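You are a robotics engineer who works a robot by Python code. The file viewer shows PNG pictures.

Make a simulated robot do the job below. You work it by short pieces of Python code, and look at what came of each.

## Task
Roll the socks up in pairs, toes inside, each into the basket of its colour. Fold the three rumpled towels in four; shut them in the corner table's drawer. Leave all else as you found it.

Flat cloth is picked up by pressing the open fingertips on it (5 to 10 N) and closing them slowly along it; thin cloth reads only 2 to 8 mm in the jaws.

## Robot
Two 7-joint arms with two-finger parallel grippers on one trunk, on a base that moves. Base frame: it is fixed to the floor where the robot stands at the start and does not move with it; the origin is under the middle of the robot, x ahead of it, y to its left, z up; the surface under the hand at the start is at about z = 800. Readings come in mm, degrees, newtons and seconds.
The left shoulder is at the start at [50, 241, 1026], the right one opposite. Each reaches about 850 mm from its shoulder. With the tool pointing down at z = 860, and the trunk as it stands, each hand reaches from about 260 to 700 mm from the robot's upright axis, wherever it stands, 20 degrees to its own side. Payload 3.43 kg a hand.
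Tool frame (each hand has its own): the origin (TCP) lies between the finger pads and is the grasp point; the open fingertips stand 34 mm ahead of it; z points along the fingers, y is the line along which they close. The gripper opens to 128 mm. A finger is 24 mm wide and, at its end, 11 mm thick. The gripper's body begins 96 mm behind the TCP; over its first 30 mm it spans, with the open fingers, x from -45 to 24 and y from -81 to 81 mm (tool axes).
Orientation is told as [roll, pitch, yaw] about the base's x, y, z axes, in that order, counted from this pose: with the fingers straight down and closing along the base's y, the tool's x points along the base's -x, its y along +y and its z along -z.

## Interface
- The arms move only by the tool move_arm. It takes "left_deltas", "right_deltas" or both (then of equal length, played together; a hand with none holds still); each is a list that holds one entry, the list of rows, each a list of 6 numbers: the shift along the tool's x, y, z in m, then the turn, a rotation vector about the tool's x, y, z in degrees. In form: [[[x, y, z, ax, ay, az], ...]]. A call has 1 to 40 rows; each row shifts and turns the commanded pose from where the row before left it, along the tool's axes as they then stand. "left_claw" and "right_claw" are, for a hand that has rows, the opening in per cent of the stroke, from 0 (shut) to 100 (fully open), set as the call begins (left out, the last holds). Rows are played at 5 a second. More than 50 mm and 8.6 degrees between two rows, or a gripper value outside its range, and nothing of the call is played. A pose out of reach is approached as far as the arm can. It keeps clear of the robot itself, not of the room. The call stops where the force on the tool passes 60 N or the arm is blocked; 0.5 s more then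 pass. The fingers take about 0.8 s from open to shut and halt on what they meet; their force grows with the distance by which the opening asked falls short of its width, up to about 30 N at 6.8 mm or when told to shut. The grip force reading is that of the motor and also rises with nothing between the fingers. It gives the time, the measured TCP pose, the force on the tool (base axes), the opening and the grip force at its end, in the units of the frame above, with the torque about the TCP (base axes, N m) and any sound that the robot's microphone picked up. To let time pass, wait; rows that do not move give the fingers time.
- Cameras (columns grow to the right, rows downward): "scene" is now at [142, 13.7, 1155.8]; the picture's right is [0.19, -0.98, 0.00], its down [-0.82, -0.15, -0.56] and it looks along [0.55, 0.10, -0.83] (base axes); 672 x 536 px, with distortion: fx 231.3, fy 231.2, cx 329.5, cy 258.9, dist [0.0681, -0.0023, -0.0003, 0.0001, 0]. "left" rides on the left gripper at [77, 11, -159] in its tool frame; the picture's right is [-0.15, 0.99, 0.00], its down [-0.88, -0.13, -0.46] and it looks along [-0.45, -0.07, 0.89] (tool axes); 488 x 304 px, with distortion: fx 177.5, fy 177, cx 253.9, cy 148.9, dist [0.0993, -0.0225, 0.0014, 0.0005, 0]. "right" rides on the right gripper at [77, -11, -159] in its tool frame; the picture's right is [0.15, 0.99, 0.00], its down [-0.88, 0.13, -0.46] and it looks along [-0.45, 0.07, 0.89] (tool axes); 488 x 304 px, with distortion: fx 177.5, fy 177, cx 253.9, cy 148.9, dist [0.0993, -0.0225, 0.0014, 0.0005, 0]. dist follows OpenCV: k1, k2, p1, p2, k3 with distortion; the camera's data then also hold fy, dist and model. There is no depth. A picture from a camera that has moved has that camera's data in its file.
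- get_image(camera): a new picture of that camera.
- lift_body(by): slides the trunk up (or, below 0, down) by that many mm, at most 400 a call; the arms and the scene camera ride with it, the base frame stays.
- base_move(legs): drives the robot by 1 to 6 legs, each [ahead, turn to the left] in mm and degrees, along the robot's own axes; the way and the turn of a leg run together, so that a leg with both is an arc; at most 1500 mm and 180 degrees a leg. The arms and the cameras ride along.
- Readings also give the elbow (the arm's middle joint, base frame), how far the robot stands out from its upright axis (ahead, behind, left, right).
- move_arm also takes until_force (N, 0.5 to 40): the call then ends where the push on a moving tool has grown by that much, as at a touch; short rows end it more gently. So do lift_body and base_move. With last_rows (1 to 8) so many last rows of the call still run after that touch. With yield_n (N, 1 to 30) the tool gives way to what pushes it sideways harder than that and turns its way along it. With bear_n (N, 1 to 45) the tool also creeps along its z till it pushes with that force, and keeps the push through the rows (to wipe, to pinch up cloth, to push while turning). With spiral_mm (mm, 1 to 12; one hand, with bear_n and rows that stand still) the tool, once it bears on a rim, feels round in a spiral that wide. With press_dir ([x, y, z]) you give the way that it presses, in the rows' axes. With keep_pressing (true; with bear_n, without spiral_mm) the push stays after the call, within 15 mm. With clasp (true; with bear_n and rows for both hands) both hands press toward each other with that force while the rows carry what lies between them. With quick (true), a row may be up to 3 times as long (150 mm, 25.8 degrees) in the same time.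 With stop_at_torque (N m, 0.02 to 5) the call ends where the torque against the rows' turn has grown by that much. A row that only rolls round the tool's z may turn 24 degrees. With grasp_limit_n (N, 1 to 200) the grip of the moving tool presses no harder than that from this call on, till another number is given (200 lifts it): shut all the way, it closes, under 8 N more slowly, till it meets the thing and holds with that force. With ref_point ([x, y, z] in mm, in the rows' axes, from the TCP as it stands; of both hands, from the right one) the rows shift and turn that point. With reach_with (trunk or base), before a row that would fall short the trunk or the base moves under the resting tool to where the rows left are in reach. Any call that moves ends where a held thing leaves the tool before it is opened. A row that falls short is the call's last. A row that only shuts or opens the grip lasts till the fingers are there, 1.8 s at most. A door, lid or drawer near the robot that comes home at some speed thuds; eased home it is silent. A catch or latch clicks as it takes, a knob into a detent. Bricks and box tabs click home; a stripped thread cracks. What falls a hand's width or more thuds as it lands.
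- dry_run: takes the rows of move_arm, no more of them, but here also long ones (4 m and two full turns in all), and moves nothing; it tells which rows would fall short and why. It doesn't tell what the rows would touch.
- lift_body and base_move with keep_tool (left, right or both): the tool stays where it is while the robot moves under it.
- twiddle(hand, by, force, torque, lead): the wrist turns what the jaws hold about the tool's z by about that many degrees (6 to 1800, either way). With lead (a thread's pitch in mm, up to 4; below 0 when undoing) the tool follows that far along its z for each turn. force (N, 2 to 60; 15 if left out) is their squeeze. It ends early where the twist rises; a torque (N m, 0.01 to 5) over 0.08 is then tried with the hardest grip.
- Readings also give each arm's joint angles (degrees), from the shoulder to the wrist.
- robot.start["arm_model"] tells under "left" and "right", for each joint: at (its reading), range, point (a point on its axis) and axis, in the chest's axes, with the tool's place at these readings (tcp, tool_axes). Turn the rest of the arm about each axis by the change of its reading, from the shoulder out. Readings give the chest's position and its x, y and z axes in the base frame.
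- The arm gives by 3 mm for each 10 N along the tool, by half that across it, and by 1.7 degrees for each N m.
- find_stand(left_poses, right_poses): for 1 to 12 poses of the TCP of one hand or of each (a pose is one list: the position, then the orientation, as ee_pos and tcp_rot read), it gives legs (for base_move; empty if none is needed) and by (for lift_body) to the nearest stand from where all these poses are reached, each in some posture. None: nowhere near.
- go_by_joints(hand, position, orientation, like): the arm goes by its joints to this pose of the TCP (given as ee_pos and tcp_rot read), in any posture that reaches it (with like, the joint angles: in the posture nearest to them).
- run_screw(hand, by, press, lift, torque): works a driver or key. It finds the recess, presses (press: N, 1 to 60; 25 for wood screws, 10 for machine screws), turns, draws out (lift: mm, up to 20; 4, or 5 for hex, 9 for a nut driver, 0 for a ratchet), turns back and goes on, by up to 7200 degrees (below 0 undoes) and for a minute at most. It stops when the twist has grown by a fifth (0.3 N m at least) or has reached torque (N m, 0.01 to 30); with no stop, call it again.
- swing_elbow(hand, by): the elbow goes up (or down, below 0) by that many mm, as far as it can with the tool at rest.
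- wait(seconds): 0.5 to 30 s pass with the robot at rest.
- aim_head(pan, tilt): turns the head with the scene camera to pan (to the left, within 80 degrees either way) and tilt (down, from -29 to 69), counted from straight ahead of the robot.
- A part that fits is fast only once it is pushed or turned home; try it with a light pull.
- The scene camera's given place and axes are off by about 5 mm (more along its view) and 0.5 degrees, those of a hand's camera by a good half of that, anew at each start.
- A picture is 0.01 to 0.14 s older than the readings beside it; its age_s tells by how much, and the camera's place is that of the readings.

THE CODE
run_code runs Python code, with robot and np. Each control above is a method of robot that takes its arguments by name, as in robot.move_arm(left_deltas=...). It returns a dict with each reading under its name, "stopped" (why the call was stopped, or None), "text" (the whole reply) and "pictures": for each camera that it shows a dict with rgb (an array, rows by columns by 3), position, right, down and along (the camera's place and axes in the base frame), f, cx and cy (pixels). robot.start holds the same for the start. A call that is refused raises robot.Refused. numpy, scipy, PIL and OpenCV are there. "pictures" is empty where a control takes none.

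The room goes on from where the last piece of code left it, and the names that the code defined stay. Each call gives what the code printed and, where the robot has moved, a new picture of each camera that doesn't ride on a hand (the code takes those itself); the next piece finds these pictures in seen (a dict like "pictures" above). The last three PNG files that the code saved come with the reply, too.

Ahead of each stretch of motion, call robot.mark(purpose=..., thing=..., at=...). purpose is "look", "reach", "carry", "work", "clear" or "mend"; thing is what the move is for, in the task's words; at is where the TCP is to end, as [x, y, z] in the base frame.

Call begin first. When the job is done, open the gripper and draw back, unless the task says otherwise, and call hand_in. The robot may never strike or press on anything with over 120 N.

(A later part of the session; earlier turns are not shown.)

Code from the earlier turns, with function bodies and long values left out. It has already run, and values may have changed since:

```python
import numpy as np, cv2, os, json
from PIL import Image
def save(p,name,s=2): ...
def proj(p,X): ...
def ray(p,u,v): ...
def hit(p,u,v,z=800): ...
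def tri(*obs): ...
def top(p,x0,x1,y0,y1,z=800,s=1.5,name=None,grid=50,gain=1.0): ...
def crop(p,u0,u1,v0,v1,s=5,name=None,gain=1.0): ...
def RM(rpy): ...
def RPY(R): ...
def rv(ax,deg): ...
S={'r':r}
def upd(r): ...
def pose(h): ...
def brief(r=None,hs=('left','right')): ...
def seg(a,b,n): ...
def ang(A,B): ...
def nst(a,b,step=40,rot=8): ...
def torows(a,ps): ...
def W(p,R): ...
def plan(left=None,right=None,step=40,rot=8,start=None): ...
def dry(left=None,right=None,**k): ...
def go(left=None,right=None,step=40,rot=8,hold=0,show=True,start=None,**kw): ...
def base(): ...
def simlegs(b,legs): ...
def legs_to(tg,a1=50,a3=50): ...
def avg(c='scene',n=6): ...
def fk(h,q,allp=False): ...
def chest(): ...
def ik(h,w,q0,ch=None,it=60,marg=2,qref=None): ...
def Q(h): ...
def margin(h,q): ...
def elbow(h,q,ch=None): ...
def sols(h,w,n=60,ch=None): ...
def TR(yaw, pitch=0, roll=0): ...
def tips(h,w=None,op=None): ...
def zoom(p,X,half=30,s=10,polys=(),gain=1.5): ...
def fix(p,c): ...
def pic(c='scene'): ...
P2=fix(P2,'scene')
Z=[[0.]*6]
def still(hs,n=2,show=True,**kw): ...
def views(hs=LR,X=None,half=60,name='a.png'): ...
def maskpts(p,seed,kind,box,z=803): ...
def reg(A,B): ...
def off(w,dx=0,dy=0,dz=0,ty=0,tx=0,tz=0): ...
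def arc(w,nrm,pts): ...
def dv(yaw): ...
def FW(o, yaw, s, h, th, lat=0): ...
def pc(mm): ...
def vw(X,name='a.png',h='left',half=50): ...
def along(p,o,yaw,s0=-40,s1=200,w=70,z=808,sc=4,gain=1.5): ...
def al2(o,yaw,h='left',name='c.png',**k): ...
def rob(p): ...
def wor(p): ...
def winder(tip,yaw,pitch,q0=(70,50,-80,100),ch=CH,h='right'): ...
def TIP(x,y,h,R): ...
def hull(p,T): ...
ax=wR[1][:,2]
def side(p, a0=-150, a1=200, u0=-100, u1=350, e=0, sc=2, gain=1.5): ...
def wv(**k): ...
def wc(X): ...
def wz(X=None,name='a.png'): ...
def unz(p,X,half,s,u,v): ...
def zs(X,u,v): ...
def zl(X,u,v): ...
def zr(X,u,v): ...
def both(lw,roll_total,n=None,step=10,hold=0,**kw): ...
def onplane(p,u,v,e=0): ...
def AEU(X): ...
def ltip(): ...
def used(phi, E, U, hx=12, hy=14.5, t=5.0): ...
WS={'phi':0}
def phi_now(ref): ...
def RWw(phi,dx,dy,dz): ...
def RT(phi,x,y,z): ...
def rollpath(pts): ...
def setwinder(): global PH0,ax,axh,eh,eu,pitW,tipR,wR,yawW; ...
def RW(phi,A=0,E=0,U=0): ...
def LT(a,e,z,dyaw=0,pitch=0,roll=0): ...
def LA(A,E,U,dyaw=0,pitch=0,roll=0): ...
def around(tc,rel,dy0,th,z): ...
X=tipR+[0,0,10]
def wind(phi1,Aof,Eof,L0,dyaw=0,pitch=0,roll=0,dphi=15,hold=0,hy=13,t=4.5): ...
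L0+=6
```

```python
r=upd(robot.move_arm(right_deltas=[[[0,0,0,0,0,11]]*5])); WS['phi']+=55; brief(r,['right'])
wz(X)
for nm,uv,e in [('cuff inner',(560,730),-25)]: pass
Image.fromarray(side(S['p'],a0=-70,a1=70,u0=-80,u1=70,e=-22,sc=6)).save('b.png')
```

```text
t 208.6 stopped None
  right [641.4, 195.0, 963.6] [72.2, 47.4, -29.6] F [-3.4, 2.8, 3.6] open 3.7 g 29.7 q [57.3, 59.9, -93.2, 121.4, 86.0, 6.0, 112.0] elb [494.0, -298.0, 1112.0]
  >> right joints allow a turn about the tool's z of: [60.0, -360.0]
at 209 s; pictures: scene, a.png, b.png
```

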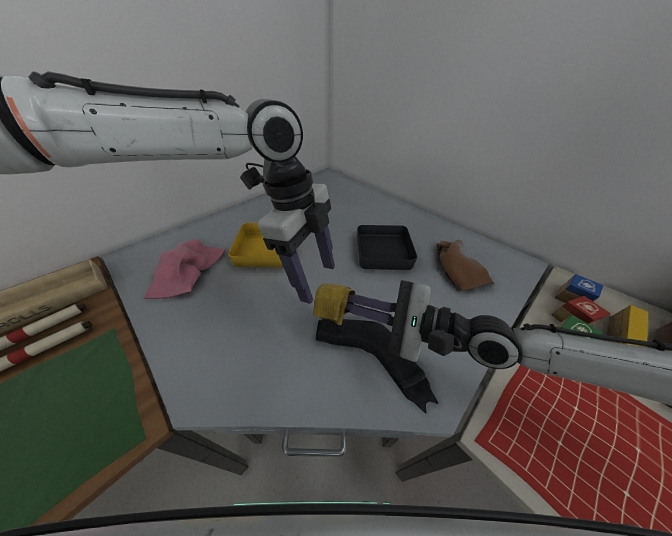

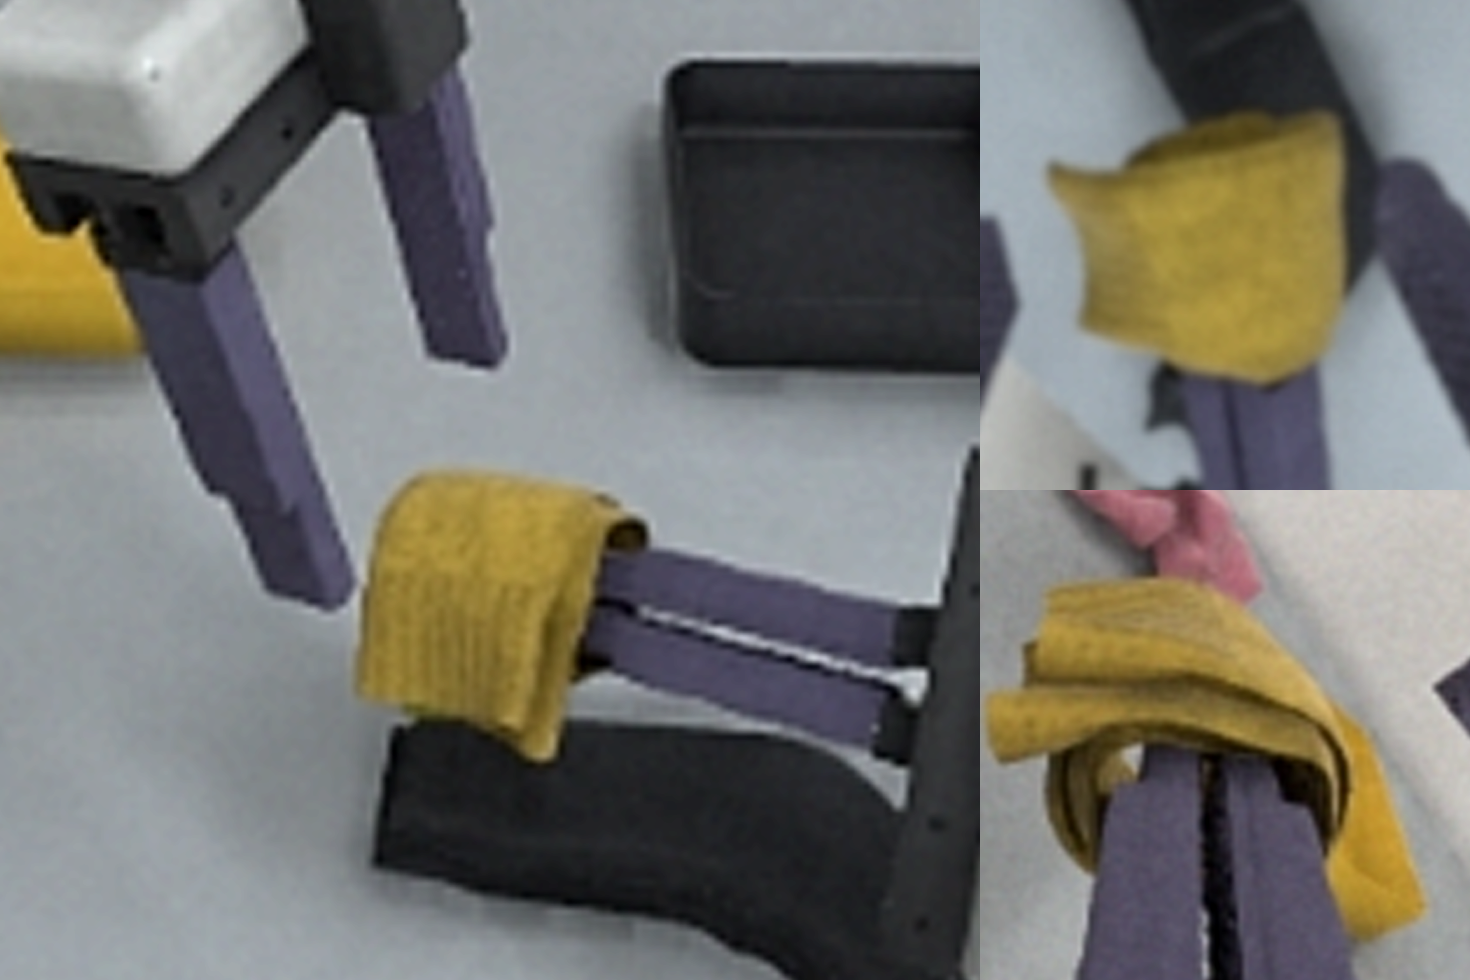

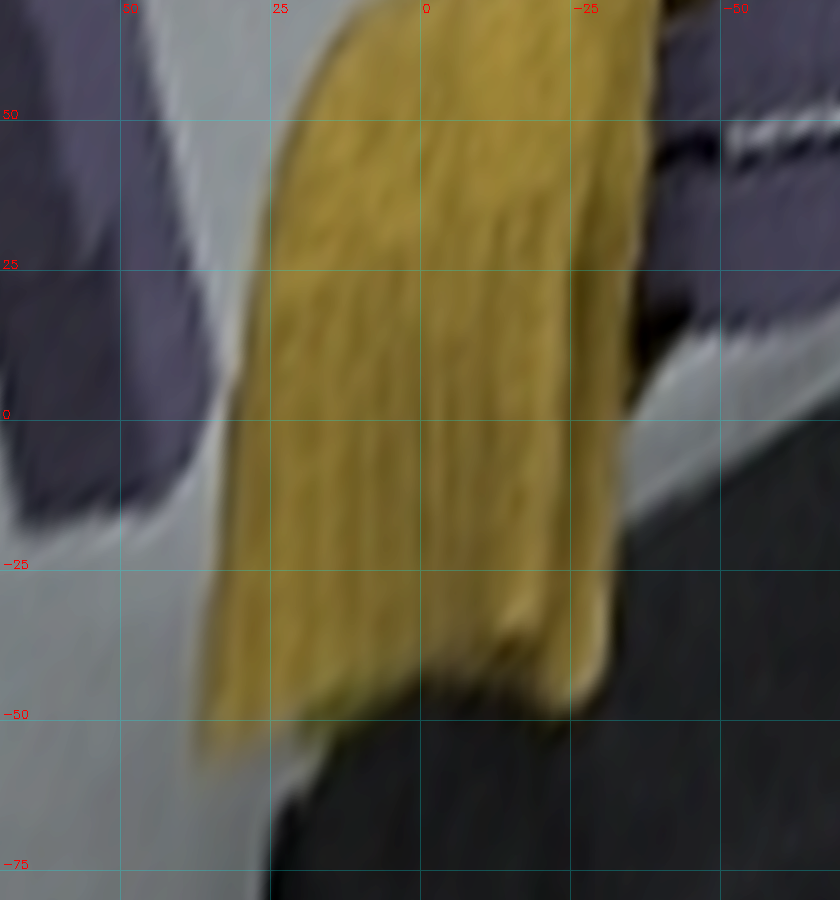

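```python
robot.mark(purpose='reach',thing='yellow sock roll',at=LA(17,0,-22,0,12)[0].round().tolist())
go(left=[LA(17,-1,30,0,12),LA(17,0,-22,0,12)],step=13,left_claw=pc(74),show=False)
q=pic('left'); qs=pic('scene')
still(['left'],6,left_claw=0,grasp_limit_n=14)
wz(X); Image.fromarray(np.hstack([zoom(qs,X,49,7),zoom(q,X,49,7)])).save('b.png')
```

```text
t 215.7 stopped None
  left [657.2, 248.1, 963.9] [0.0, -11.7, -106.2] F [2.3, 6.5, 0.5] open 17.1 g 12.1 q [100.2, 19.0, -105.3, 90.6, 108.7, -70.2, -48.9] elb [505.0, 538.0, 1253.0]
  >> left joints allow a turn about the tool's z of: [120.0, -250.0]
at 216 s; pictures: scene, a.png, b.png
```

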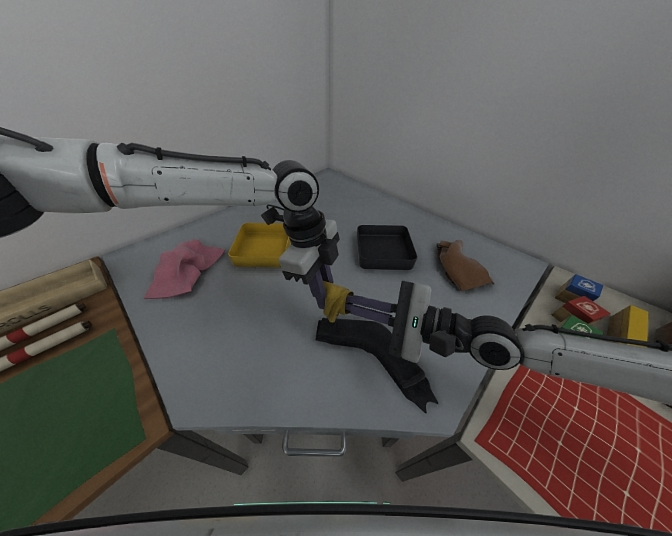

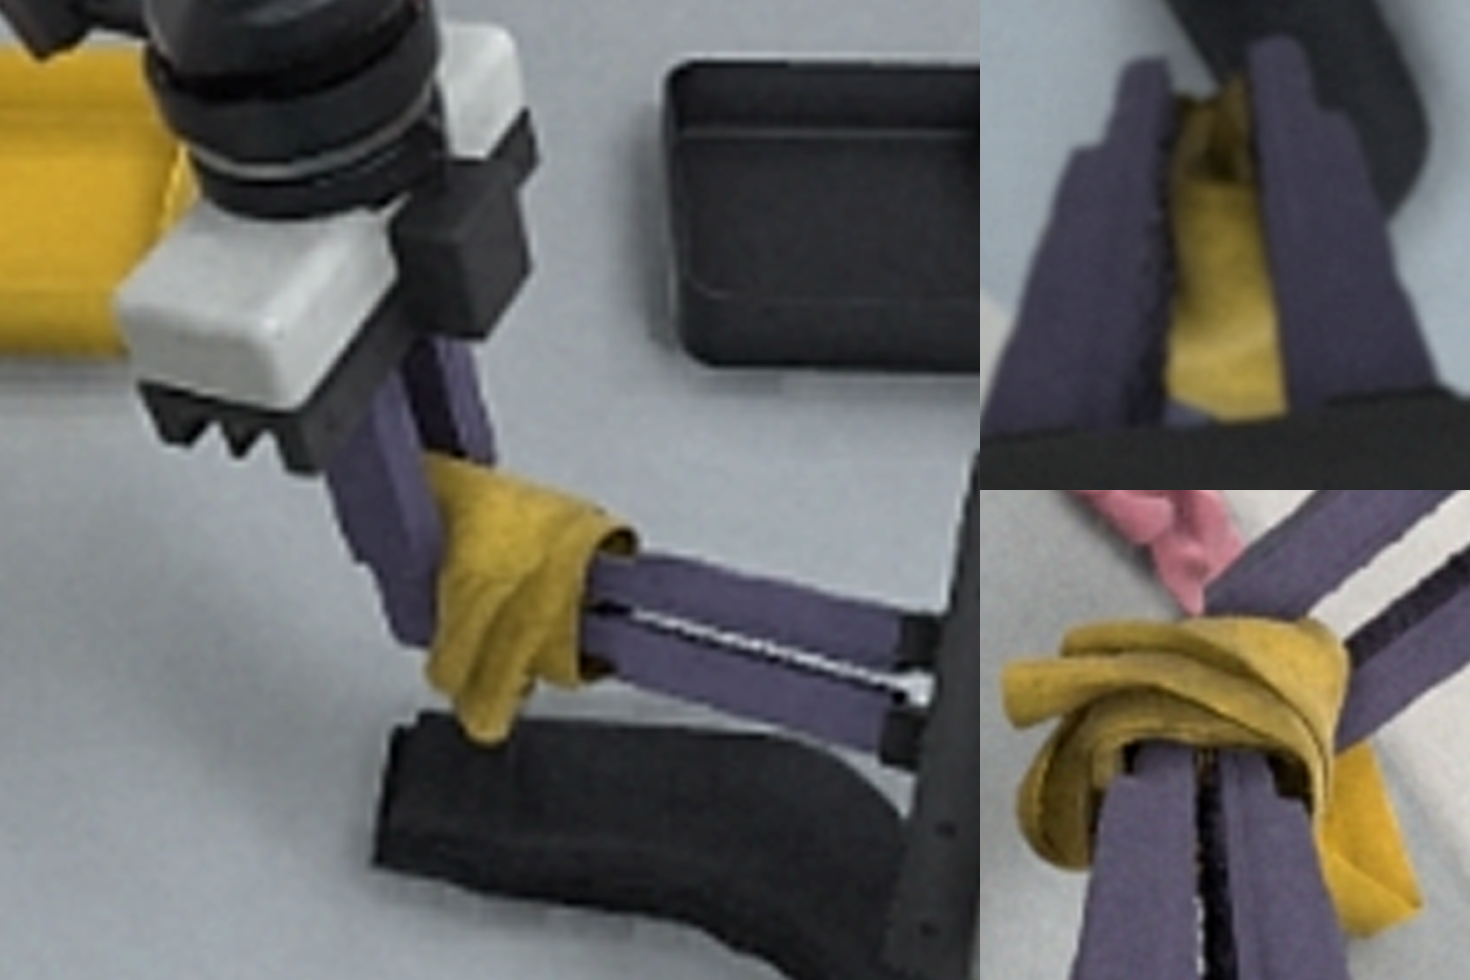

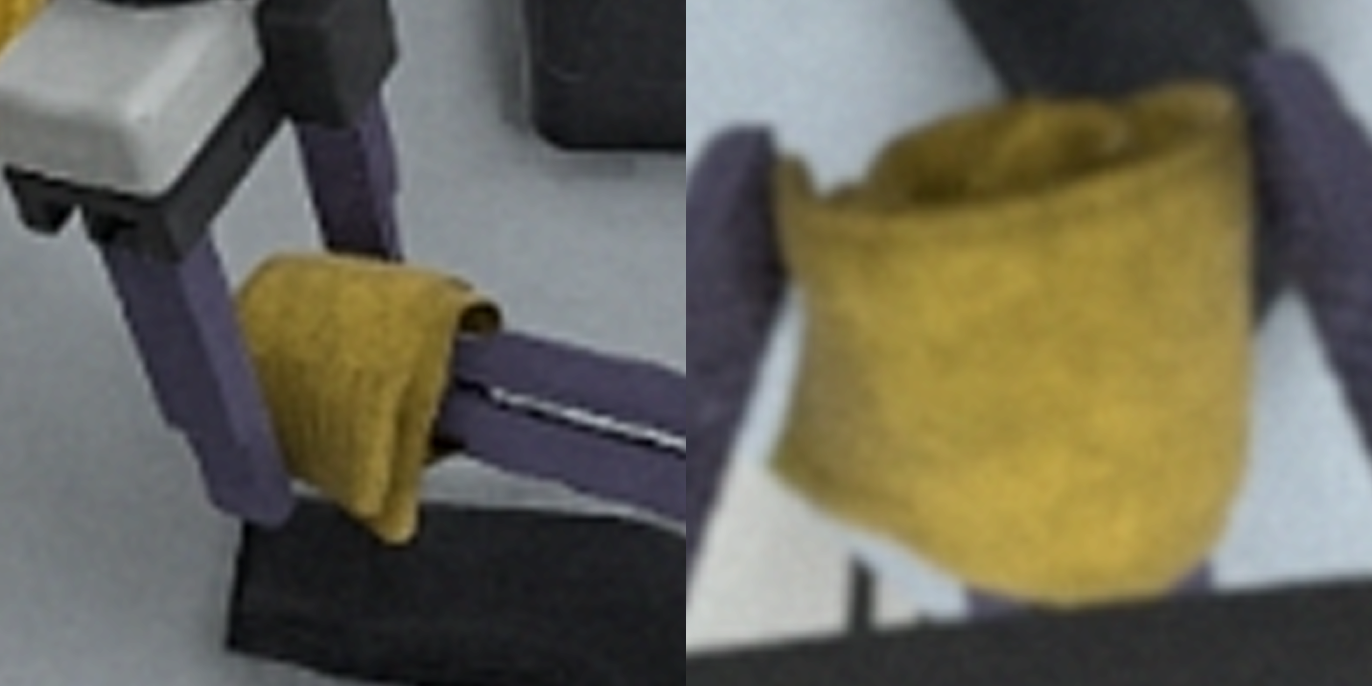

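```python
robot.mark(purpose='clear',thing='yellow sock roll (right fingers out)',at=(pose('right')[0]-70*ax).round().tolist())
still(['right'],2,right_claw=pc(8),grasp_limit_n=200,show=False)
r=upd(robot.move_arm(right_deltas=[[[0,0,-.004,0,0,0]]*4+Z])); brief()
wz(X)
```

```text
t 218.7 stopped None
  left [655.3, 242.5, 965.2] [0.4, -12.2, -106.3] F [1.3, -4.8, 1.1] open 11.8 g 12.5 q [100.2, 18.7, -105.0, 91.1, 108.6, -69.7, -48.3] elb [506.0, 537.0, 1254.0]
  right [635.4, 181.8, 967.1] [72.1, 47.6, -29.3] F [-4.7, 6.5, 3.5] open 6.5 g 0.1 q [62.5, 62.7, -99.4, 123.0, 76.6, 8.6, 122.6] elb [491.0, -307.0, 1129.0]
  >> right joints allow a turn about the tool's z of: [50.0, -360.0]
at 219 s; pictures: scene, a.png
```

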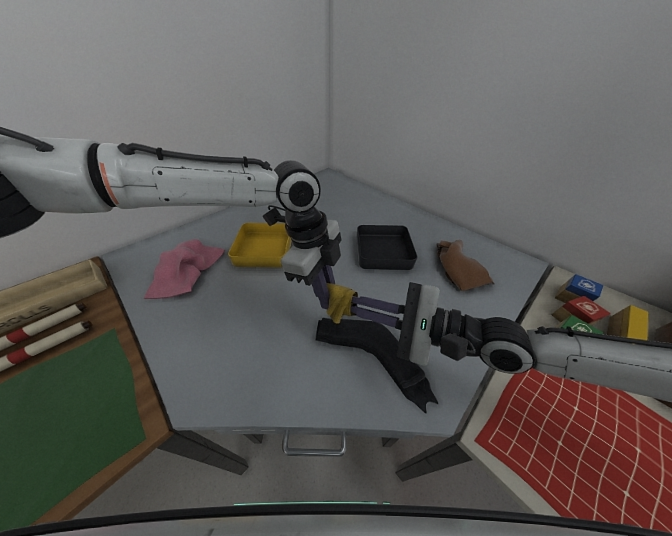

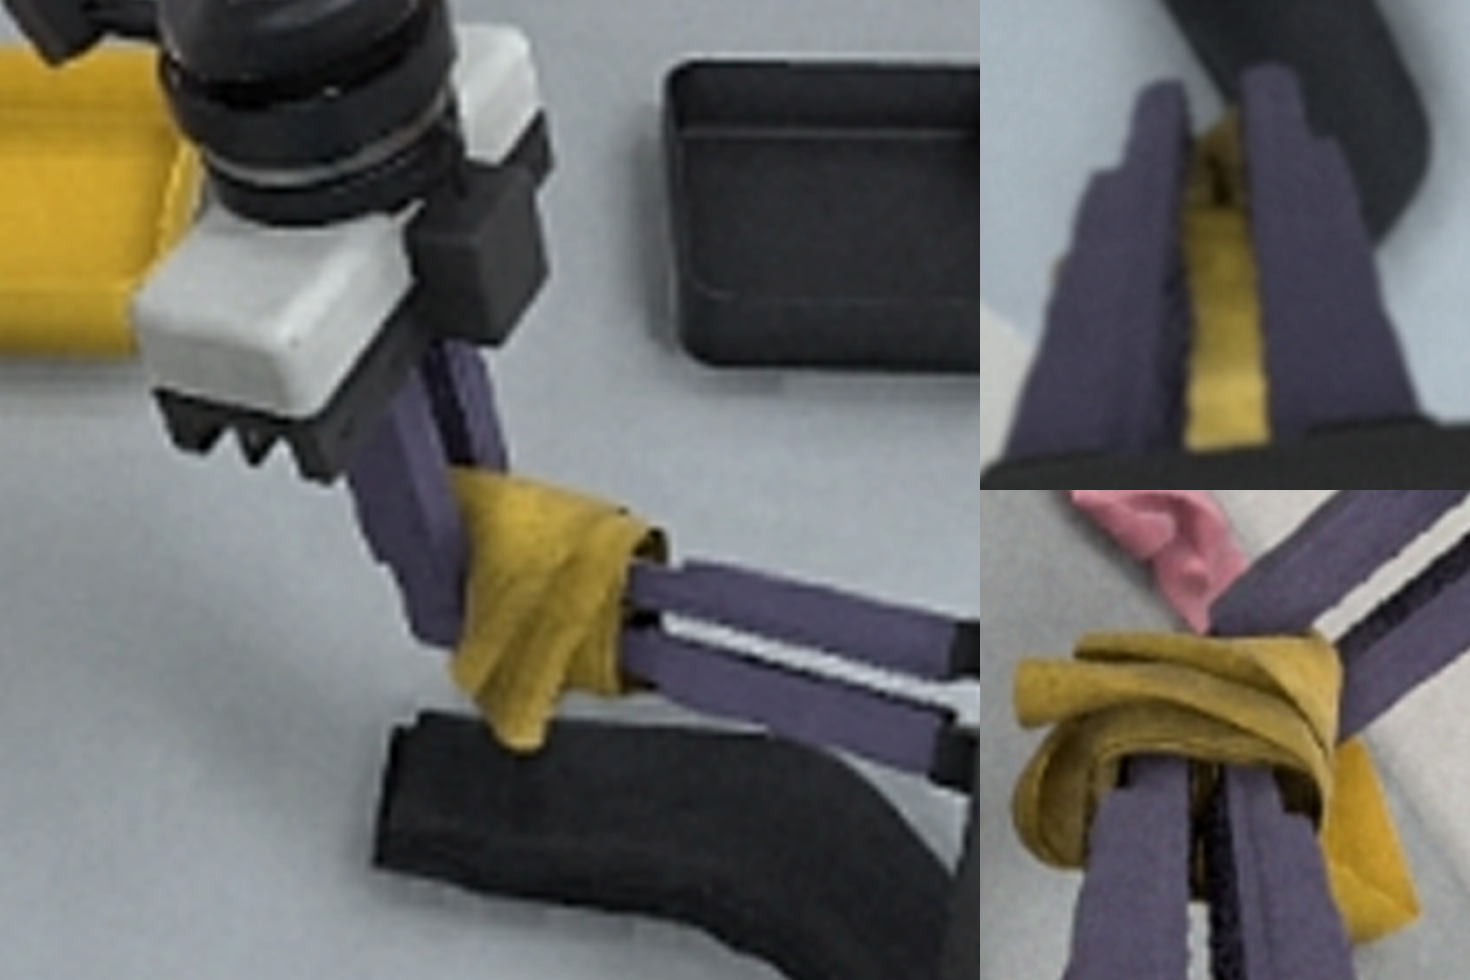

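```python
r=upd(robot.move_arm(right_deltas=[[[0,0,-.001,0,0,-9]]*3+[[0,0,-.004,0,0,-2]]*3+Z])); brief()
wz(X)
```

```text
t 220.2 stopped None
  left [655.7, 244.5, 964.6] [0.0, -12.4, -106.3] F [0.3, -2.0, 0.9] open 11.2 g 13.3 q [101.1, 18.6, -106.4, 90.7, 110.3, -69.0, -49.4] elb [505.0, 537.0, 1257.0]
  right [633.2, 166.4, 969.7] [77.4, 15.6, -19.5] F [-3.2, 4.1, 3.0] open 7.4 g 0.0 q [61.9, 65.9, -98.5, 124.2, 63.0, 8.5, 102.9] elb [479.0, -318.0, 1134.0]
  >> right joints allow a turn about the tool's z of: [80.0, -360.0]
at 220 s; pictures: scene, a.png
```

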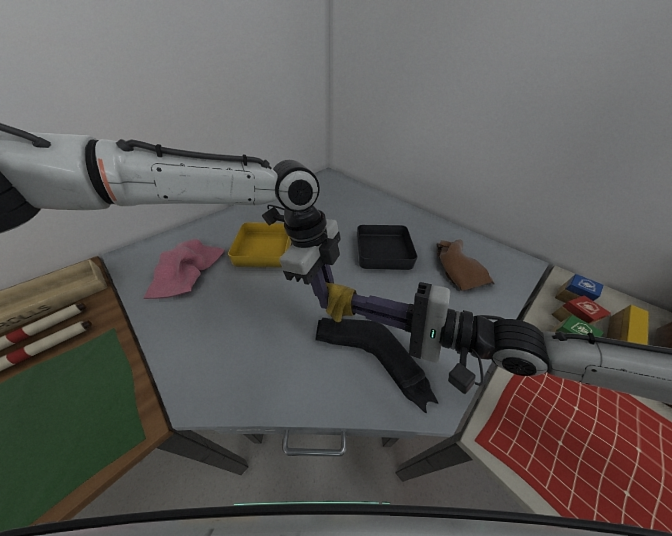

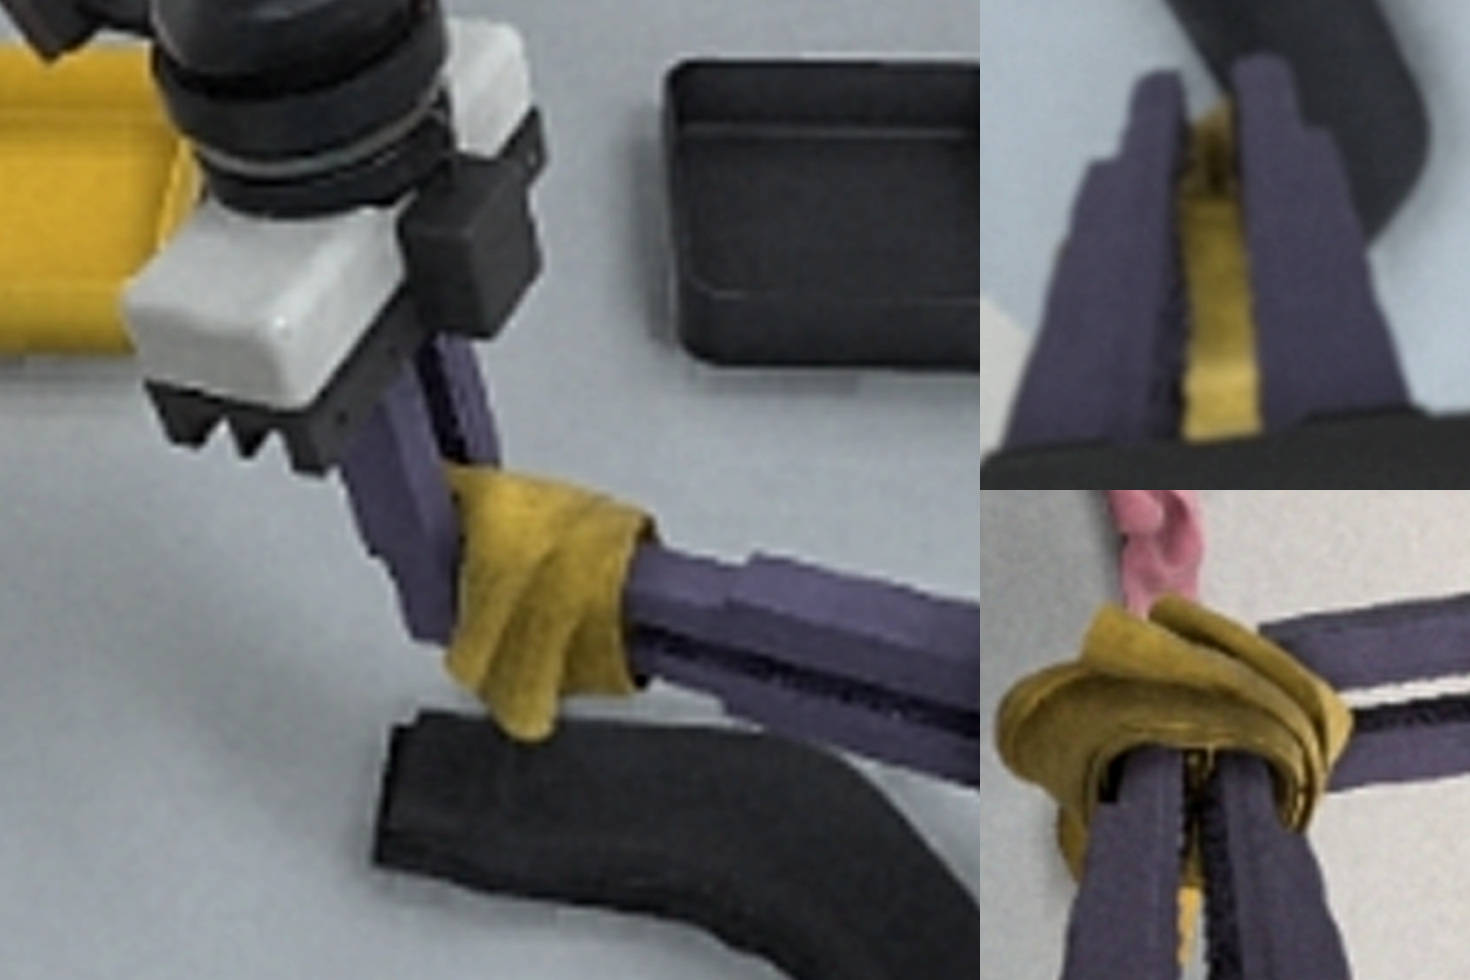

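```python
r=upd(robot.move_arm(right_deltas=[[[0,0,-.005,0,0,0]]*4+[[0,0,-.012,0,0,0]]*2+Z],right_claw=pc(8))); brief()
wz(X)
```

```text
t 221.8 stopped None
  left [655.7, 244.8, 964.4] [-0.1, -12.4, -106.3] F [0.3, -1.3, 0.9] open 11.2 g 14.1 q [101.1, 18.7, -106.3, 90.6, 110.3, -69.1, -49.4] elb [505.0, 537.0, 1257.0]
  right [621.0, 124.5, 979.9] [77.4, 15.7, -19.5] F [-3.8, 3.1, 2.9] open 7.4 g 0.1 q [75.1, 74.2, -113.6, 127.5, 48.4, 14.6, 117.9] elb [453.0, -341.0, 1171.0]
  >> right joints allow a turn about the tool's z of: [70.0, -360.0]
at 222 s; pictures: scene, a.png
```

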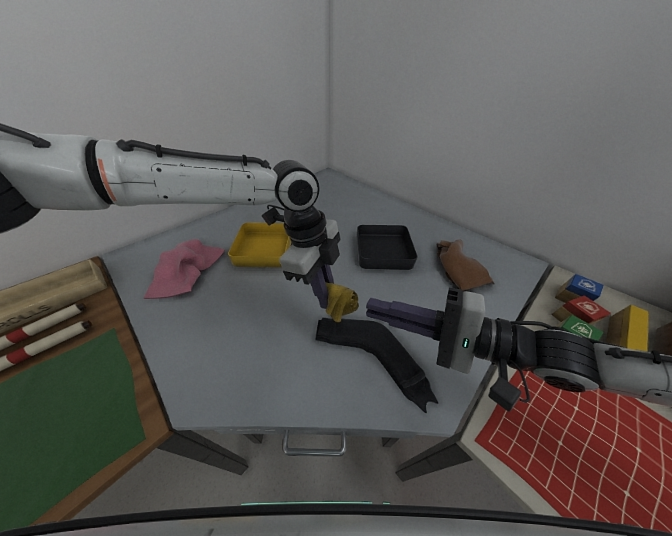

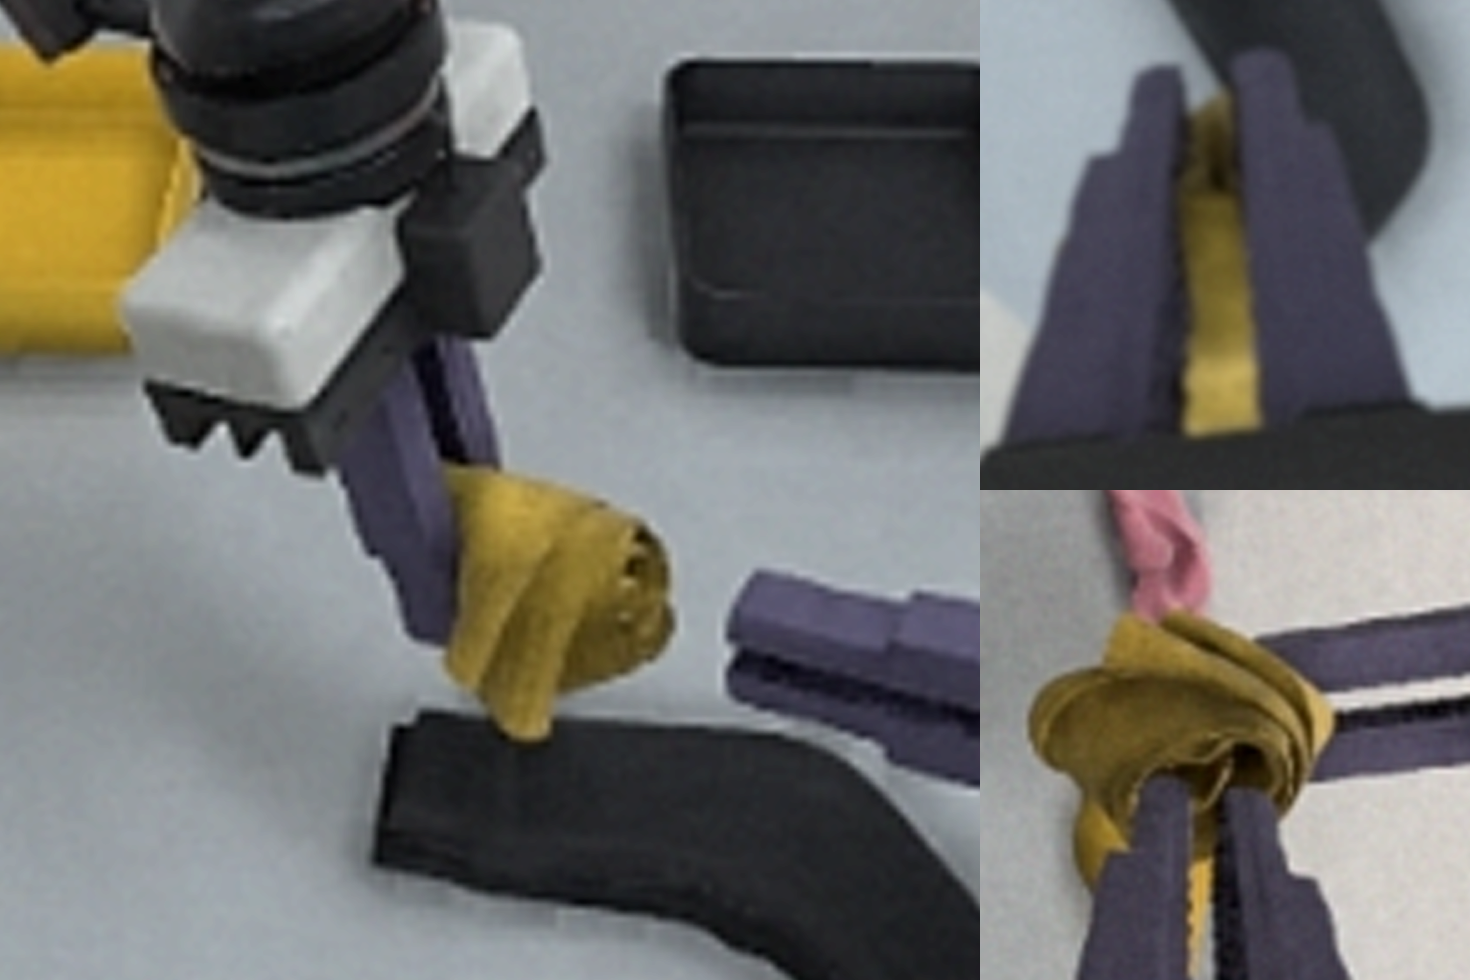

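```python
pH=S['p']
for z in(850,858):
    Image.fromarray(np.vstack([top(q,800,1080,-20,630,z=z,s=1.7,gain=1.6) for q in(P2,pH)])).save('a.png' if z==850 else 'b.png')
```

```text
at 222 s; pictures: a.png, b.png
```

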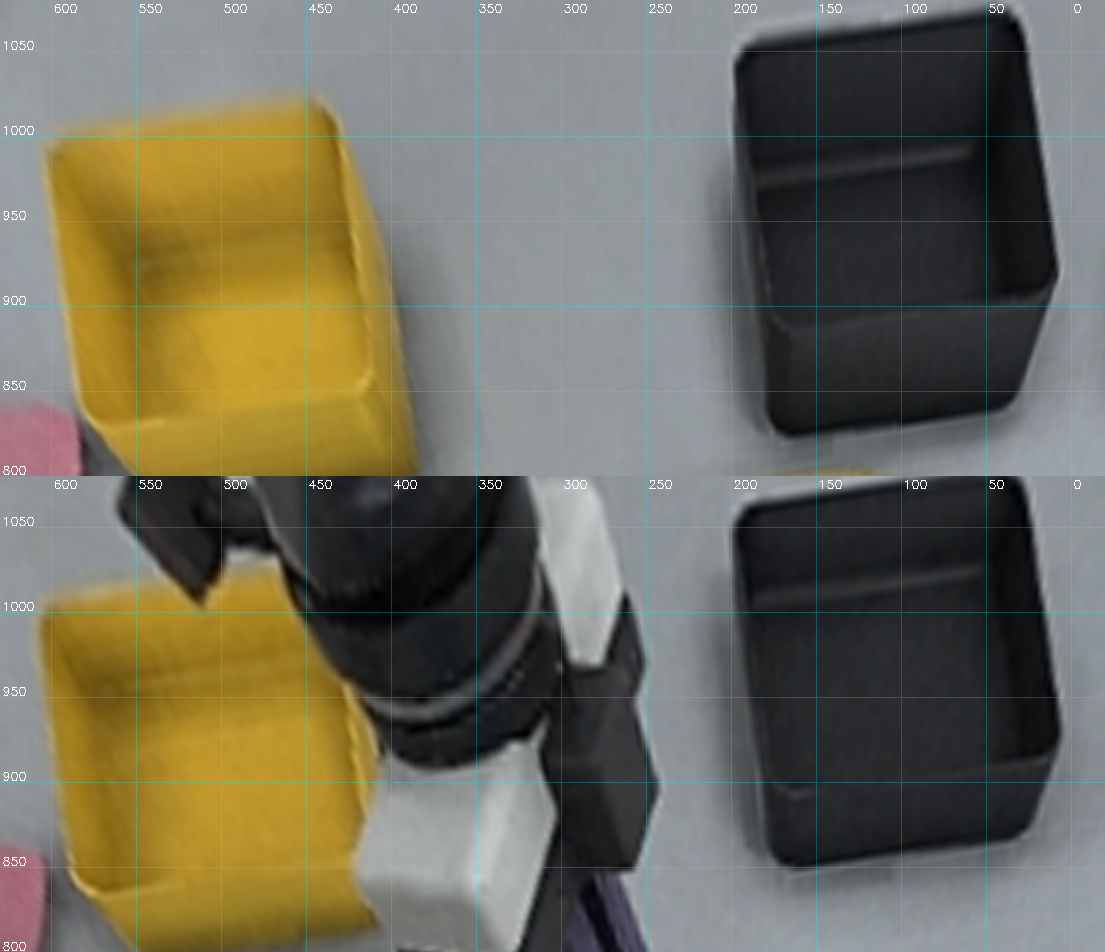

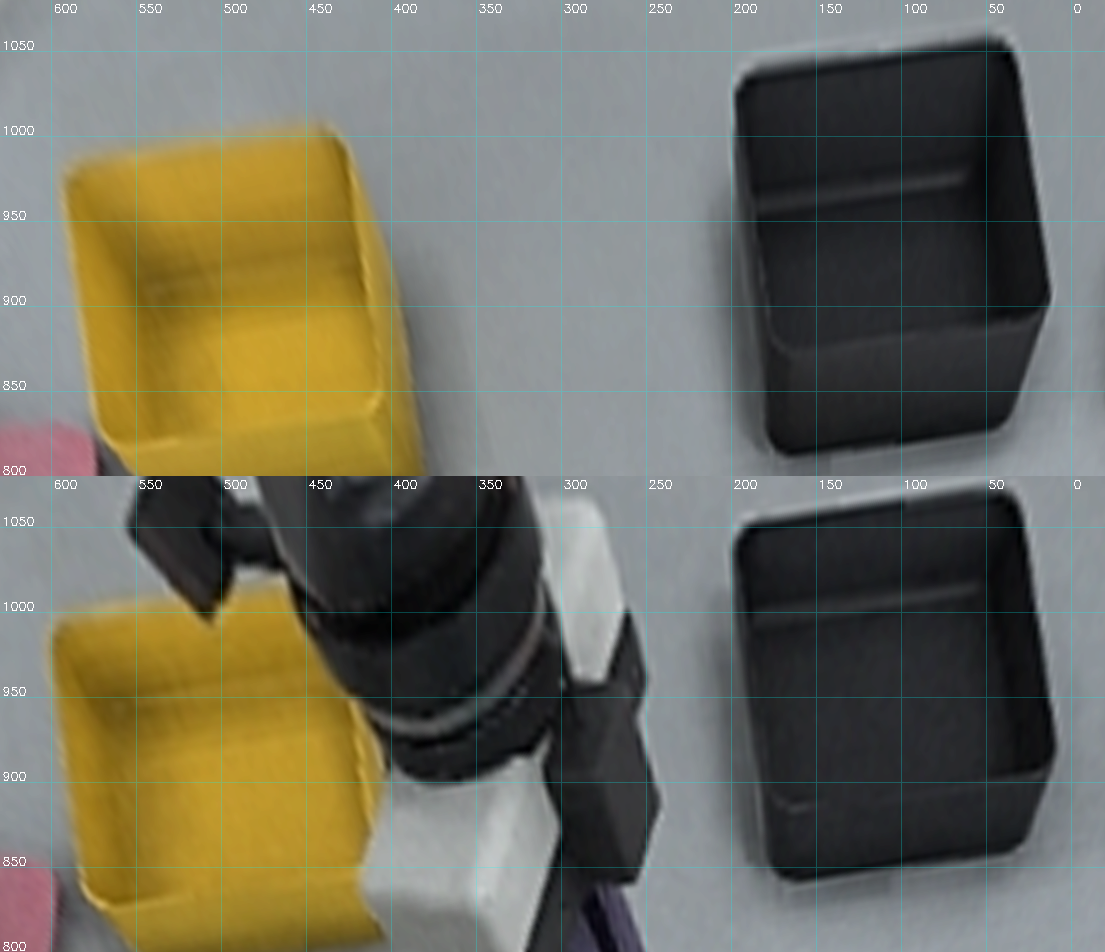

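```python
RB=TR(-82,0,42)
lw=[TIP(720,330,165,TR(-98,6,10)),TIP(870,500,115,TR(-84,0,36)),TIP(930,525,60,RB),TIP(935,525,25,RB)]
dry(left=lw)
robot.mark(purpose='carry',thing='yellow sock roll into the yellow basket',at=lw[-1][0].round().tolist())
r0=pose('right')
go(left=lw,right=[off(r0,dx=-3,dy=-20,dz=8),off(r0,dx=-12,dy=-110,dz=35)],step=[35,40,25,12])
vw([930,505,820],half=40)
```

```text
every row is in reach
t 225.6 stopped None
  left [912.6, 521.7, 853.1] [42.4, 0.4, -82.2] F [-3.1, -1.9, 1.6] open 10.5 g 11.7 q [83.0, 23.7, -116.7, 52.8, 65.5, -28.8, -36.4] elb [493.0, 562.0, 1161.0]
  right [608.6, 14.8, 1013.9] [77.4, 15.7, -19.5] F [-3.0, 4.1, 1.6] open 7.4 g 0.1 q [87.6, 97.7, -119.2, 126.9, -1.8, 31.8, 167.8] elb [336.0, -377.0, 1196.0]
  >> left joints allow a turn about the tool's z of: [140.0, -280.0] | right joints allow a turn about the tool's z of: [10.0, -350.0]
at 226 s; pictures: scene, a.png
```

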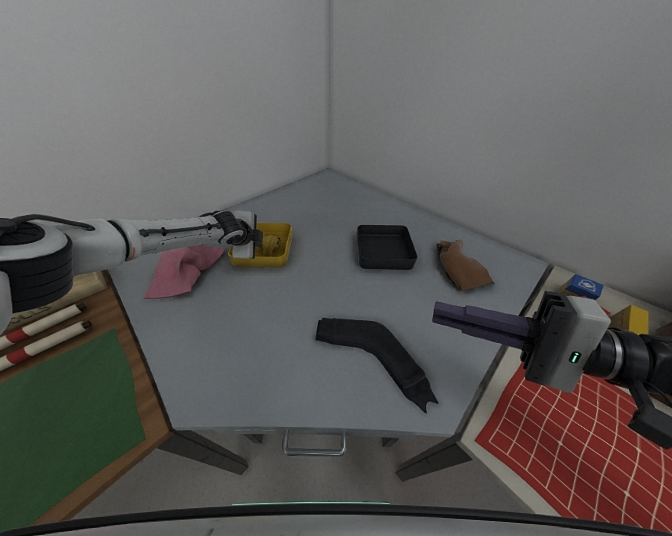

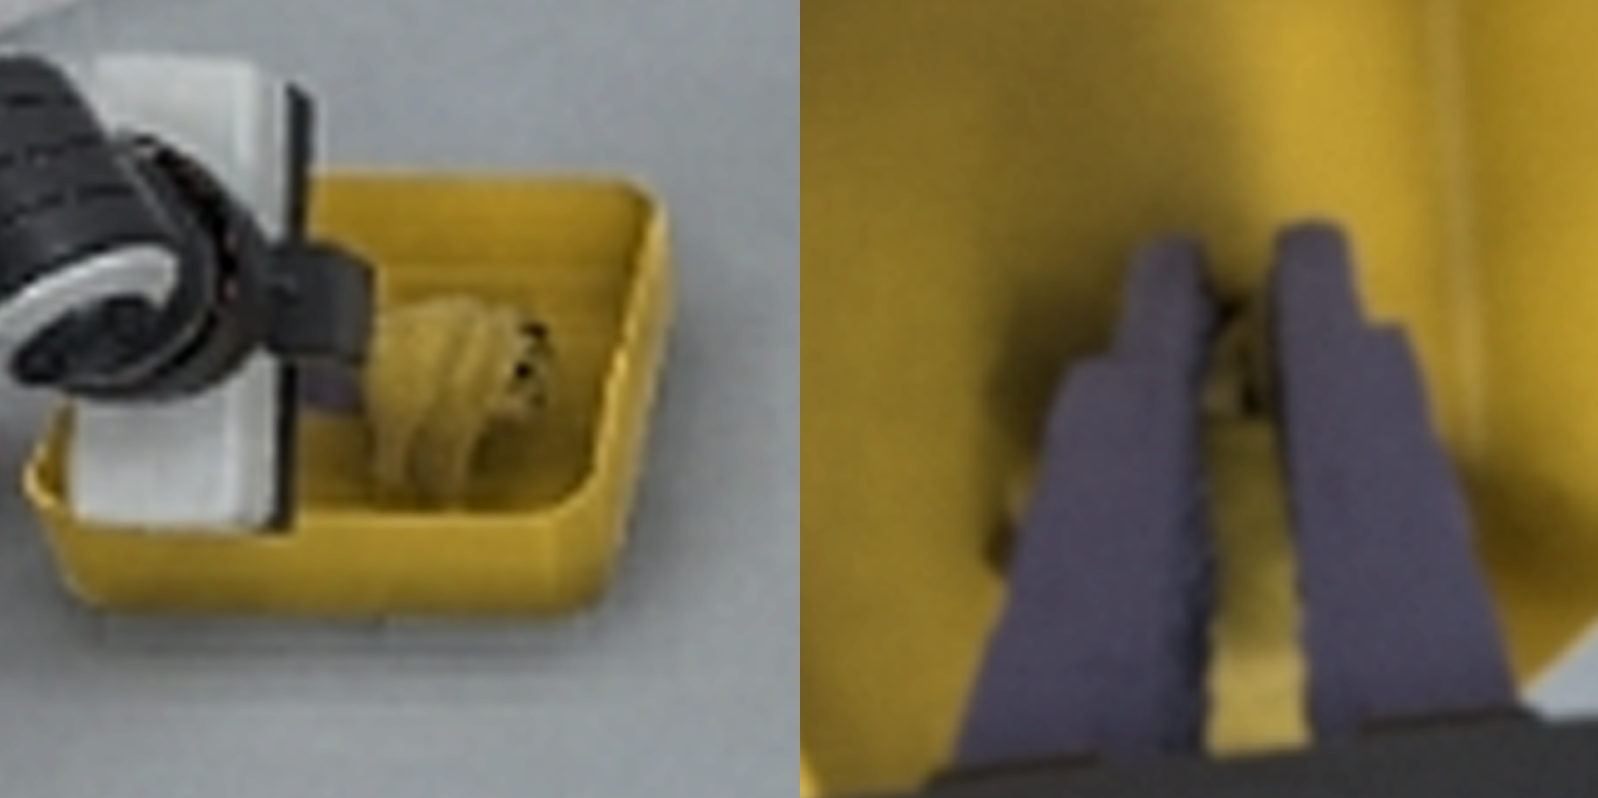

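```python
go(left=[TIP(923,523,21.5,RB)],step=7,show=False)
robot.mark(purpose='clear',thing='yellow sock roll',at=TIP(880,545,110,RB)[0].round().tolist())
go(left=[TIP(923,523,22,RB)],hold=2,left_claw=pc(30),grasp_limit_n=200,show=False)
go(left=[TIP(919,552,23,RB),TIP(915,555,50,RB),TIP(860,520,110,TR(-70,0,32))],step=[8,16,30])
vw([925,500,820],half=33)
```

```text
t 229.6 stopped None
  left [842.5, 514.5, 939.7] [32.4, 0.1, -70.2] F [-1.9, -1.7, 0.2] open 29.4 g 0.1 q [99.3, 31.6, -118.3, 76.3, 72.5, -52.1, -23.8] elb [470.0, 598.0, 1240.0]
  >> left joints allow a turn about the tool's z of: [150.0, -210.0]
at 230 s; pictures: scene, a.png
```

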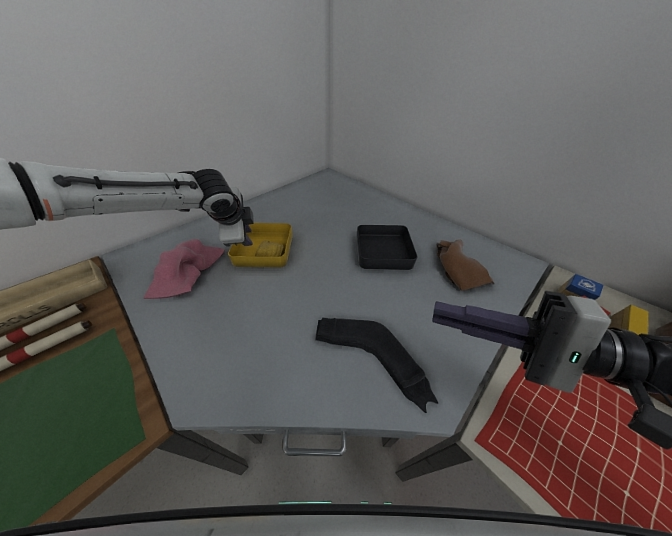

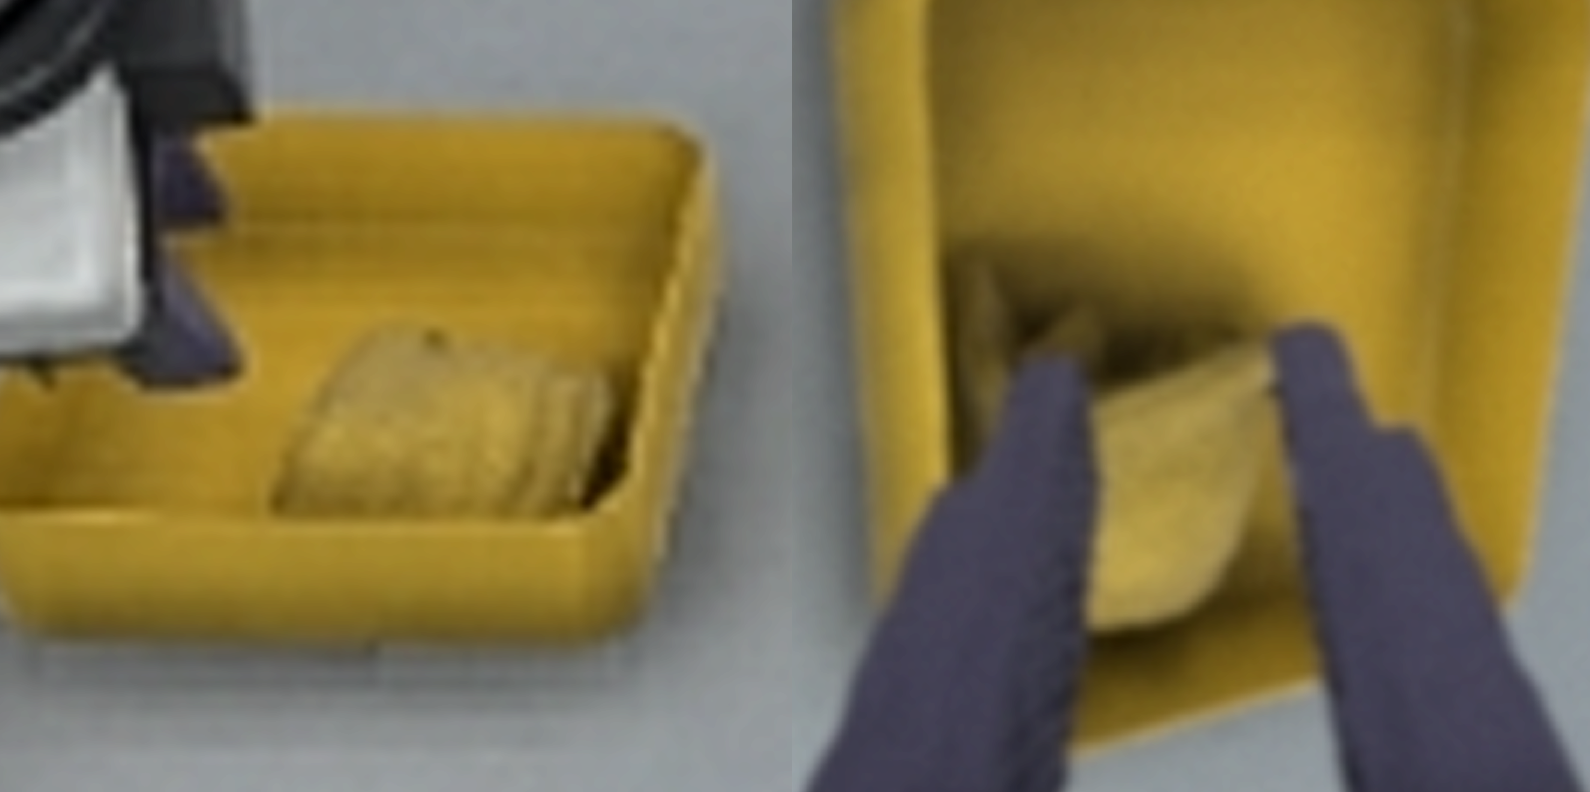

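```python
robot.mark(purpose='reach',thing='cuffs of the black socks',at=[668,235,838])
go(left=[TIP(855,440,95,TR(-60,0,26))],step=30,left_claw=pc(56))
q=avg('left',4); Image.fromarray(zoom(q,[900,495,820],60,9,gain=1.5)).save('a.png')
top(q,830,1020,410,600,z=815,s=5,grid=25,gain=1.5,name='b.png');
```

```text
t 230.6 stopped None
  left [841.9, 432.6, 925.7] [25.9, -0.2, -60.1] F [-2.3, -1.9, 1.1] open 55.5 g 0.1 q [95.8, 18.0, -114.2, 67.4, 77.8, -63.2, -13.4] elb [510.0, 535.0, 1227.0]
  >> left joints allow a turn about the tool's z of: [160.0, -190.0]
at 231 s; pictures: scene, a.png, b.png
```

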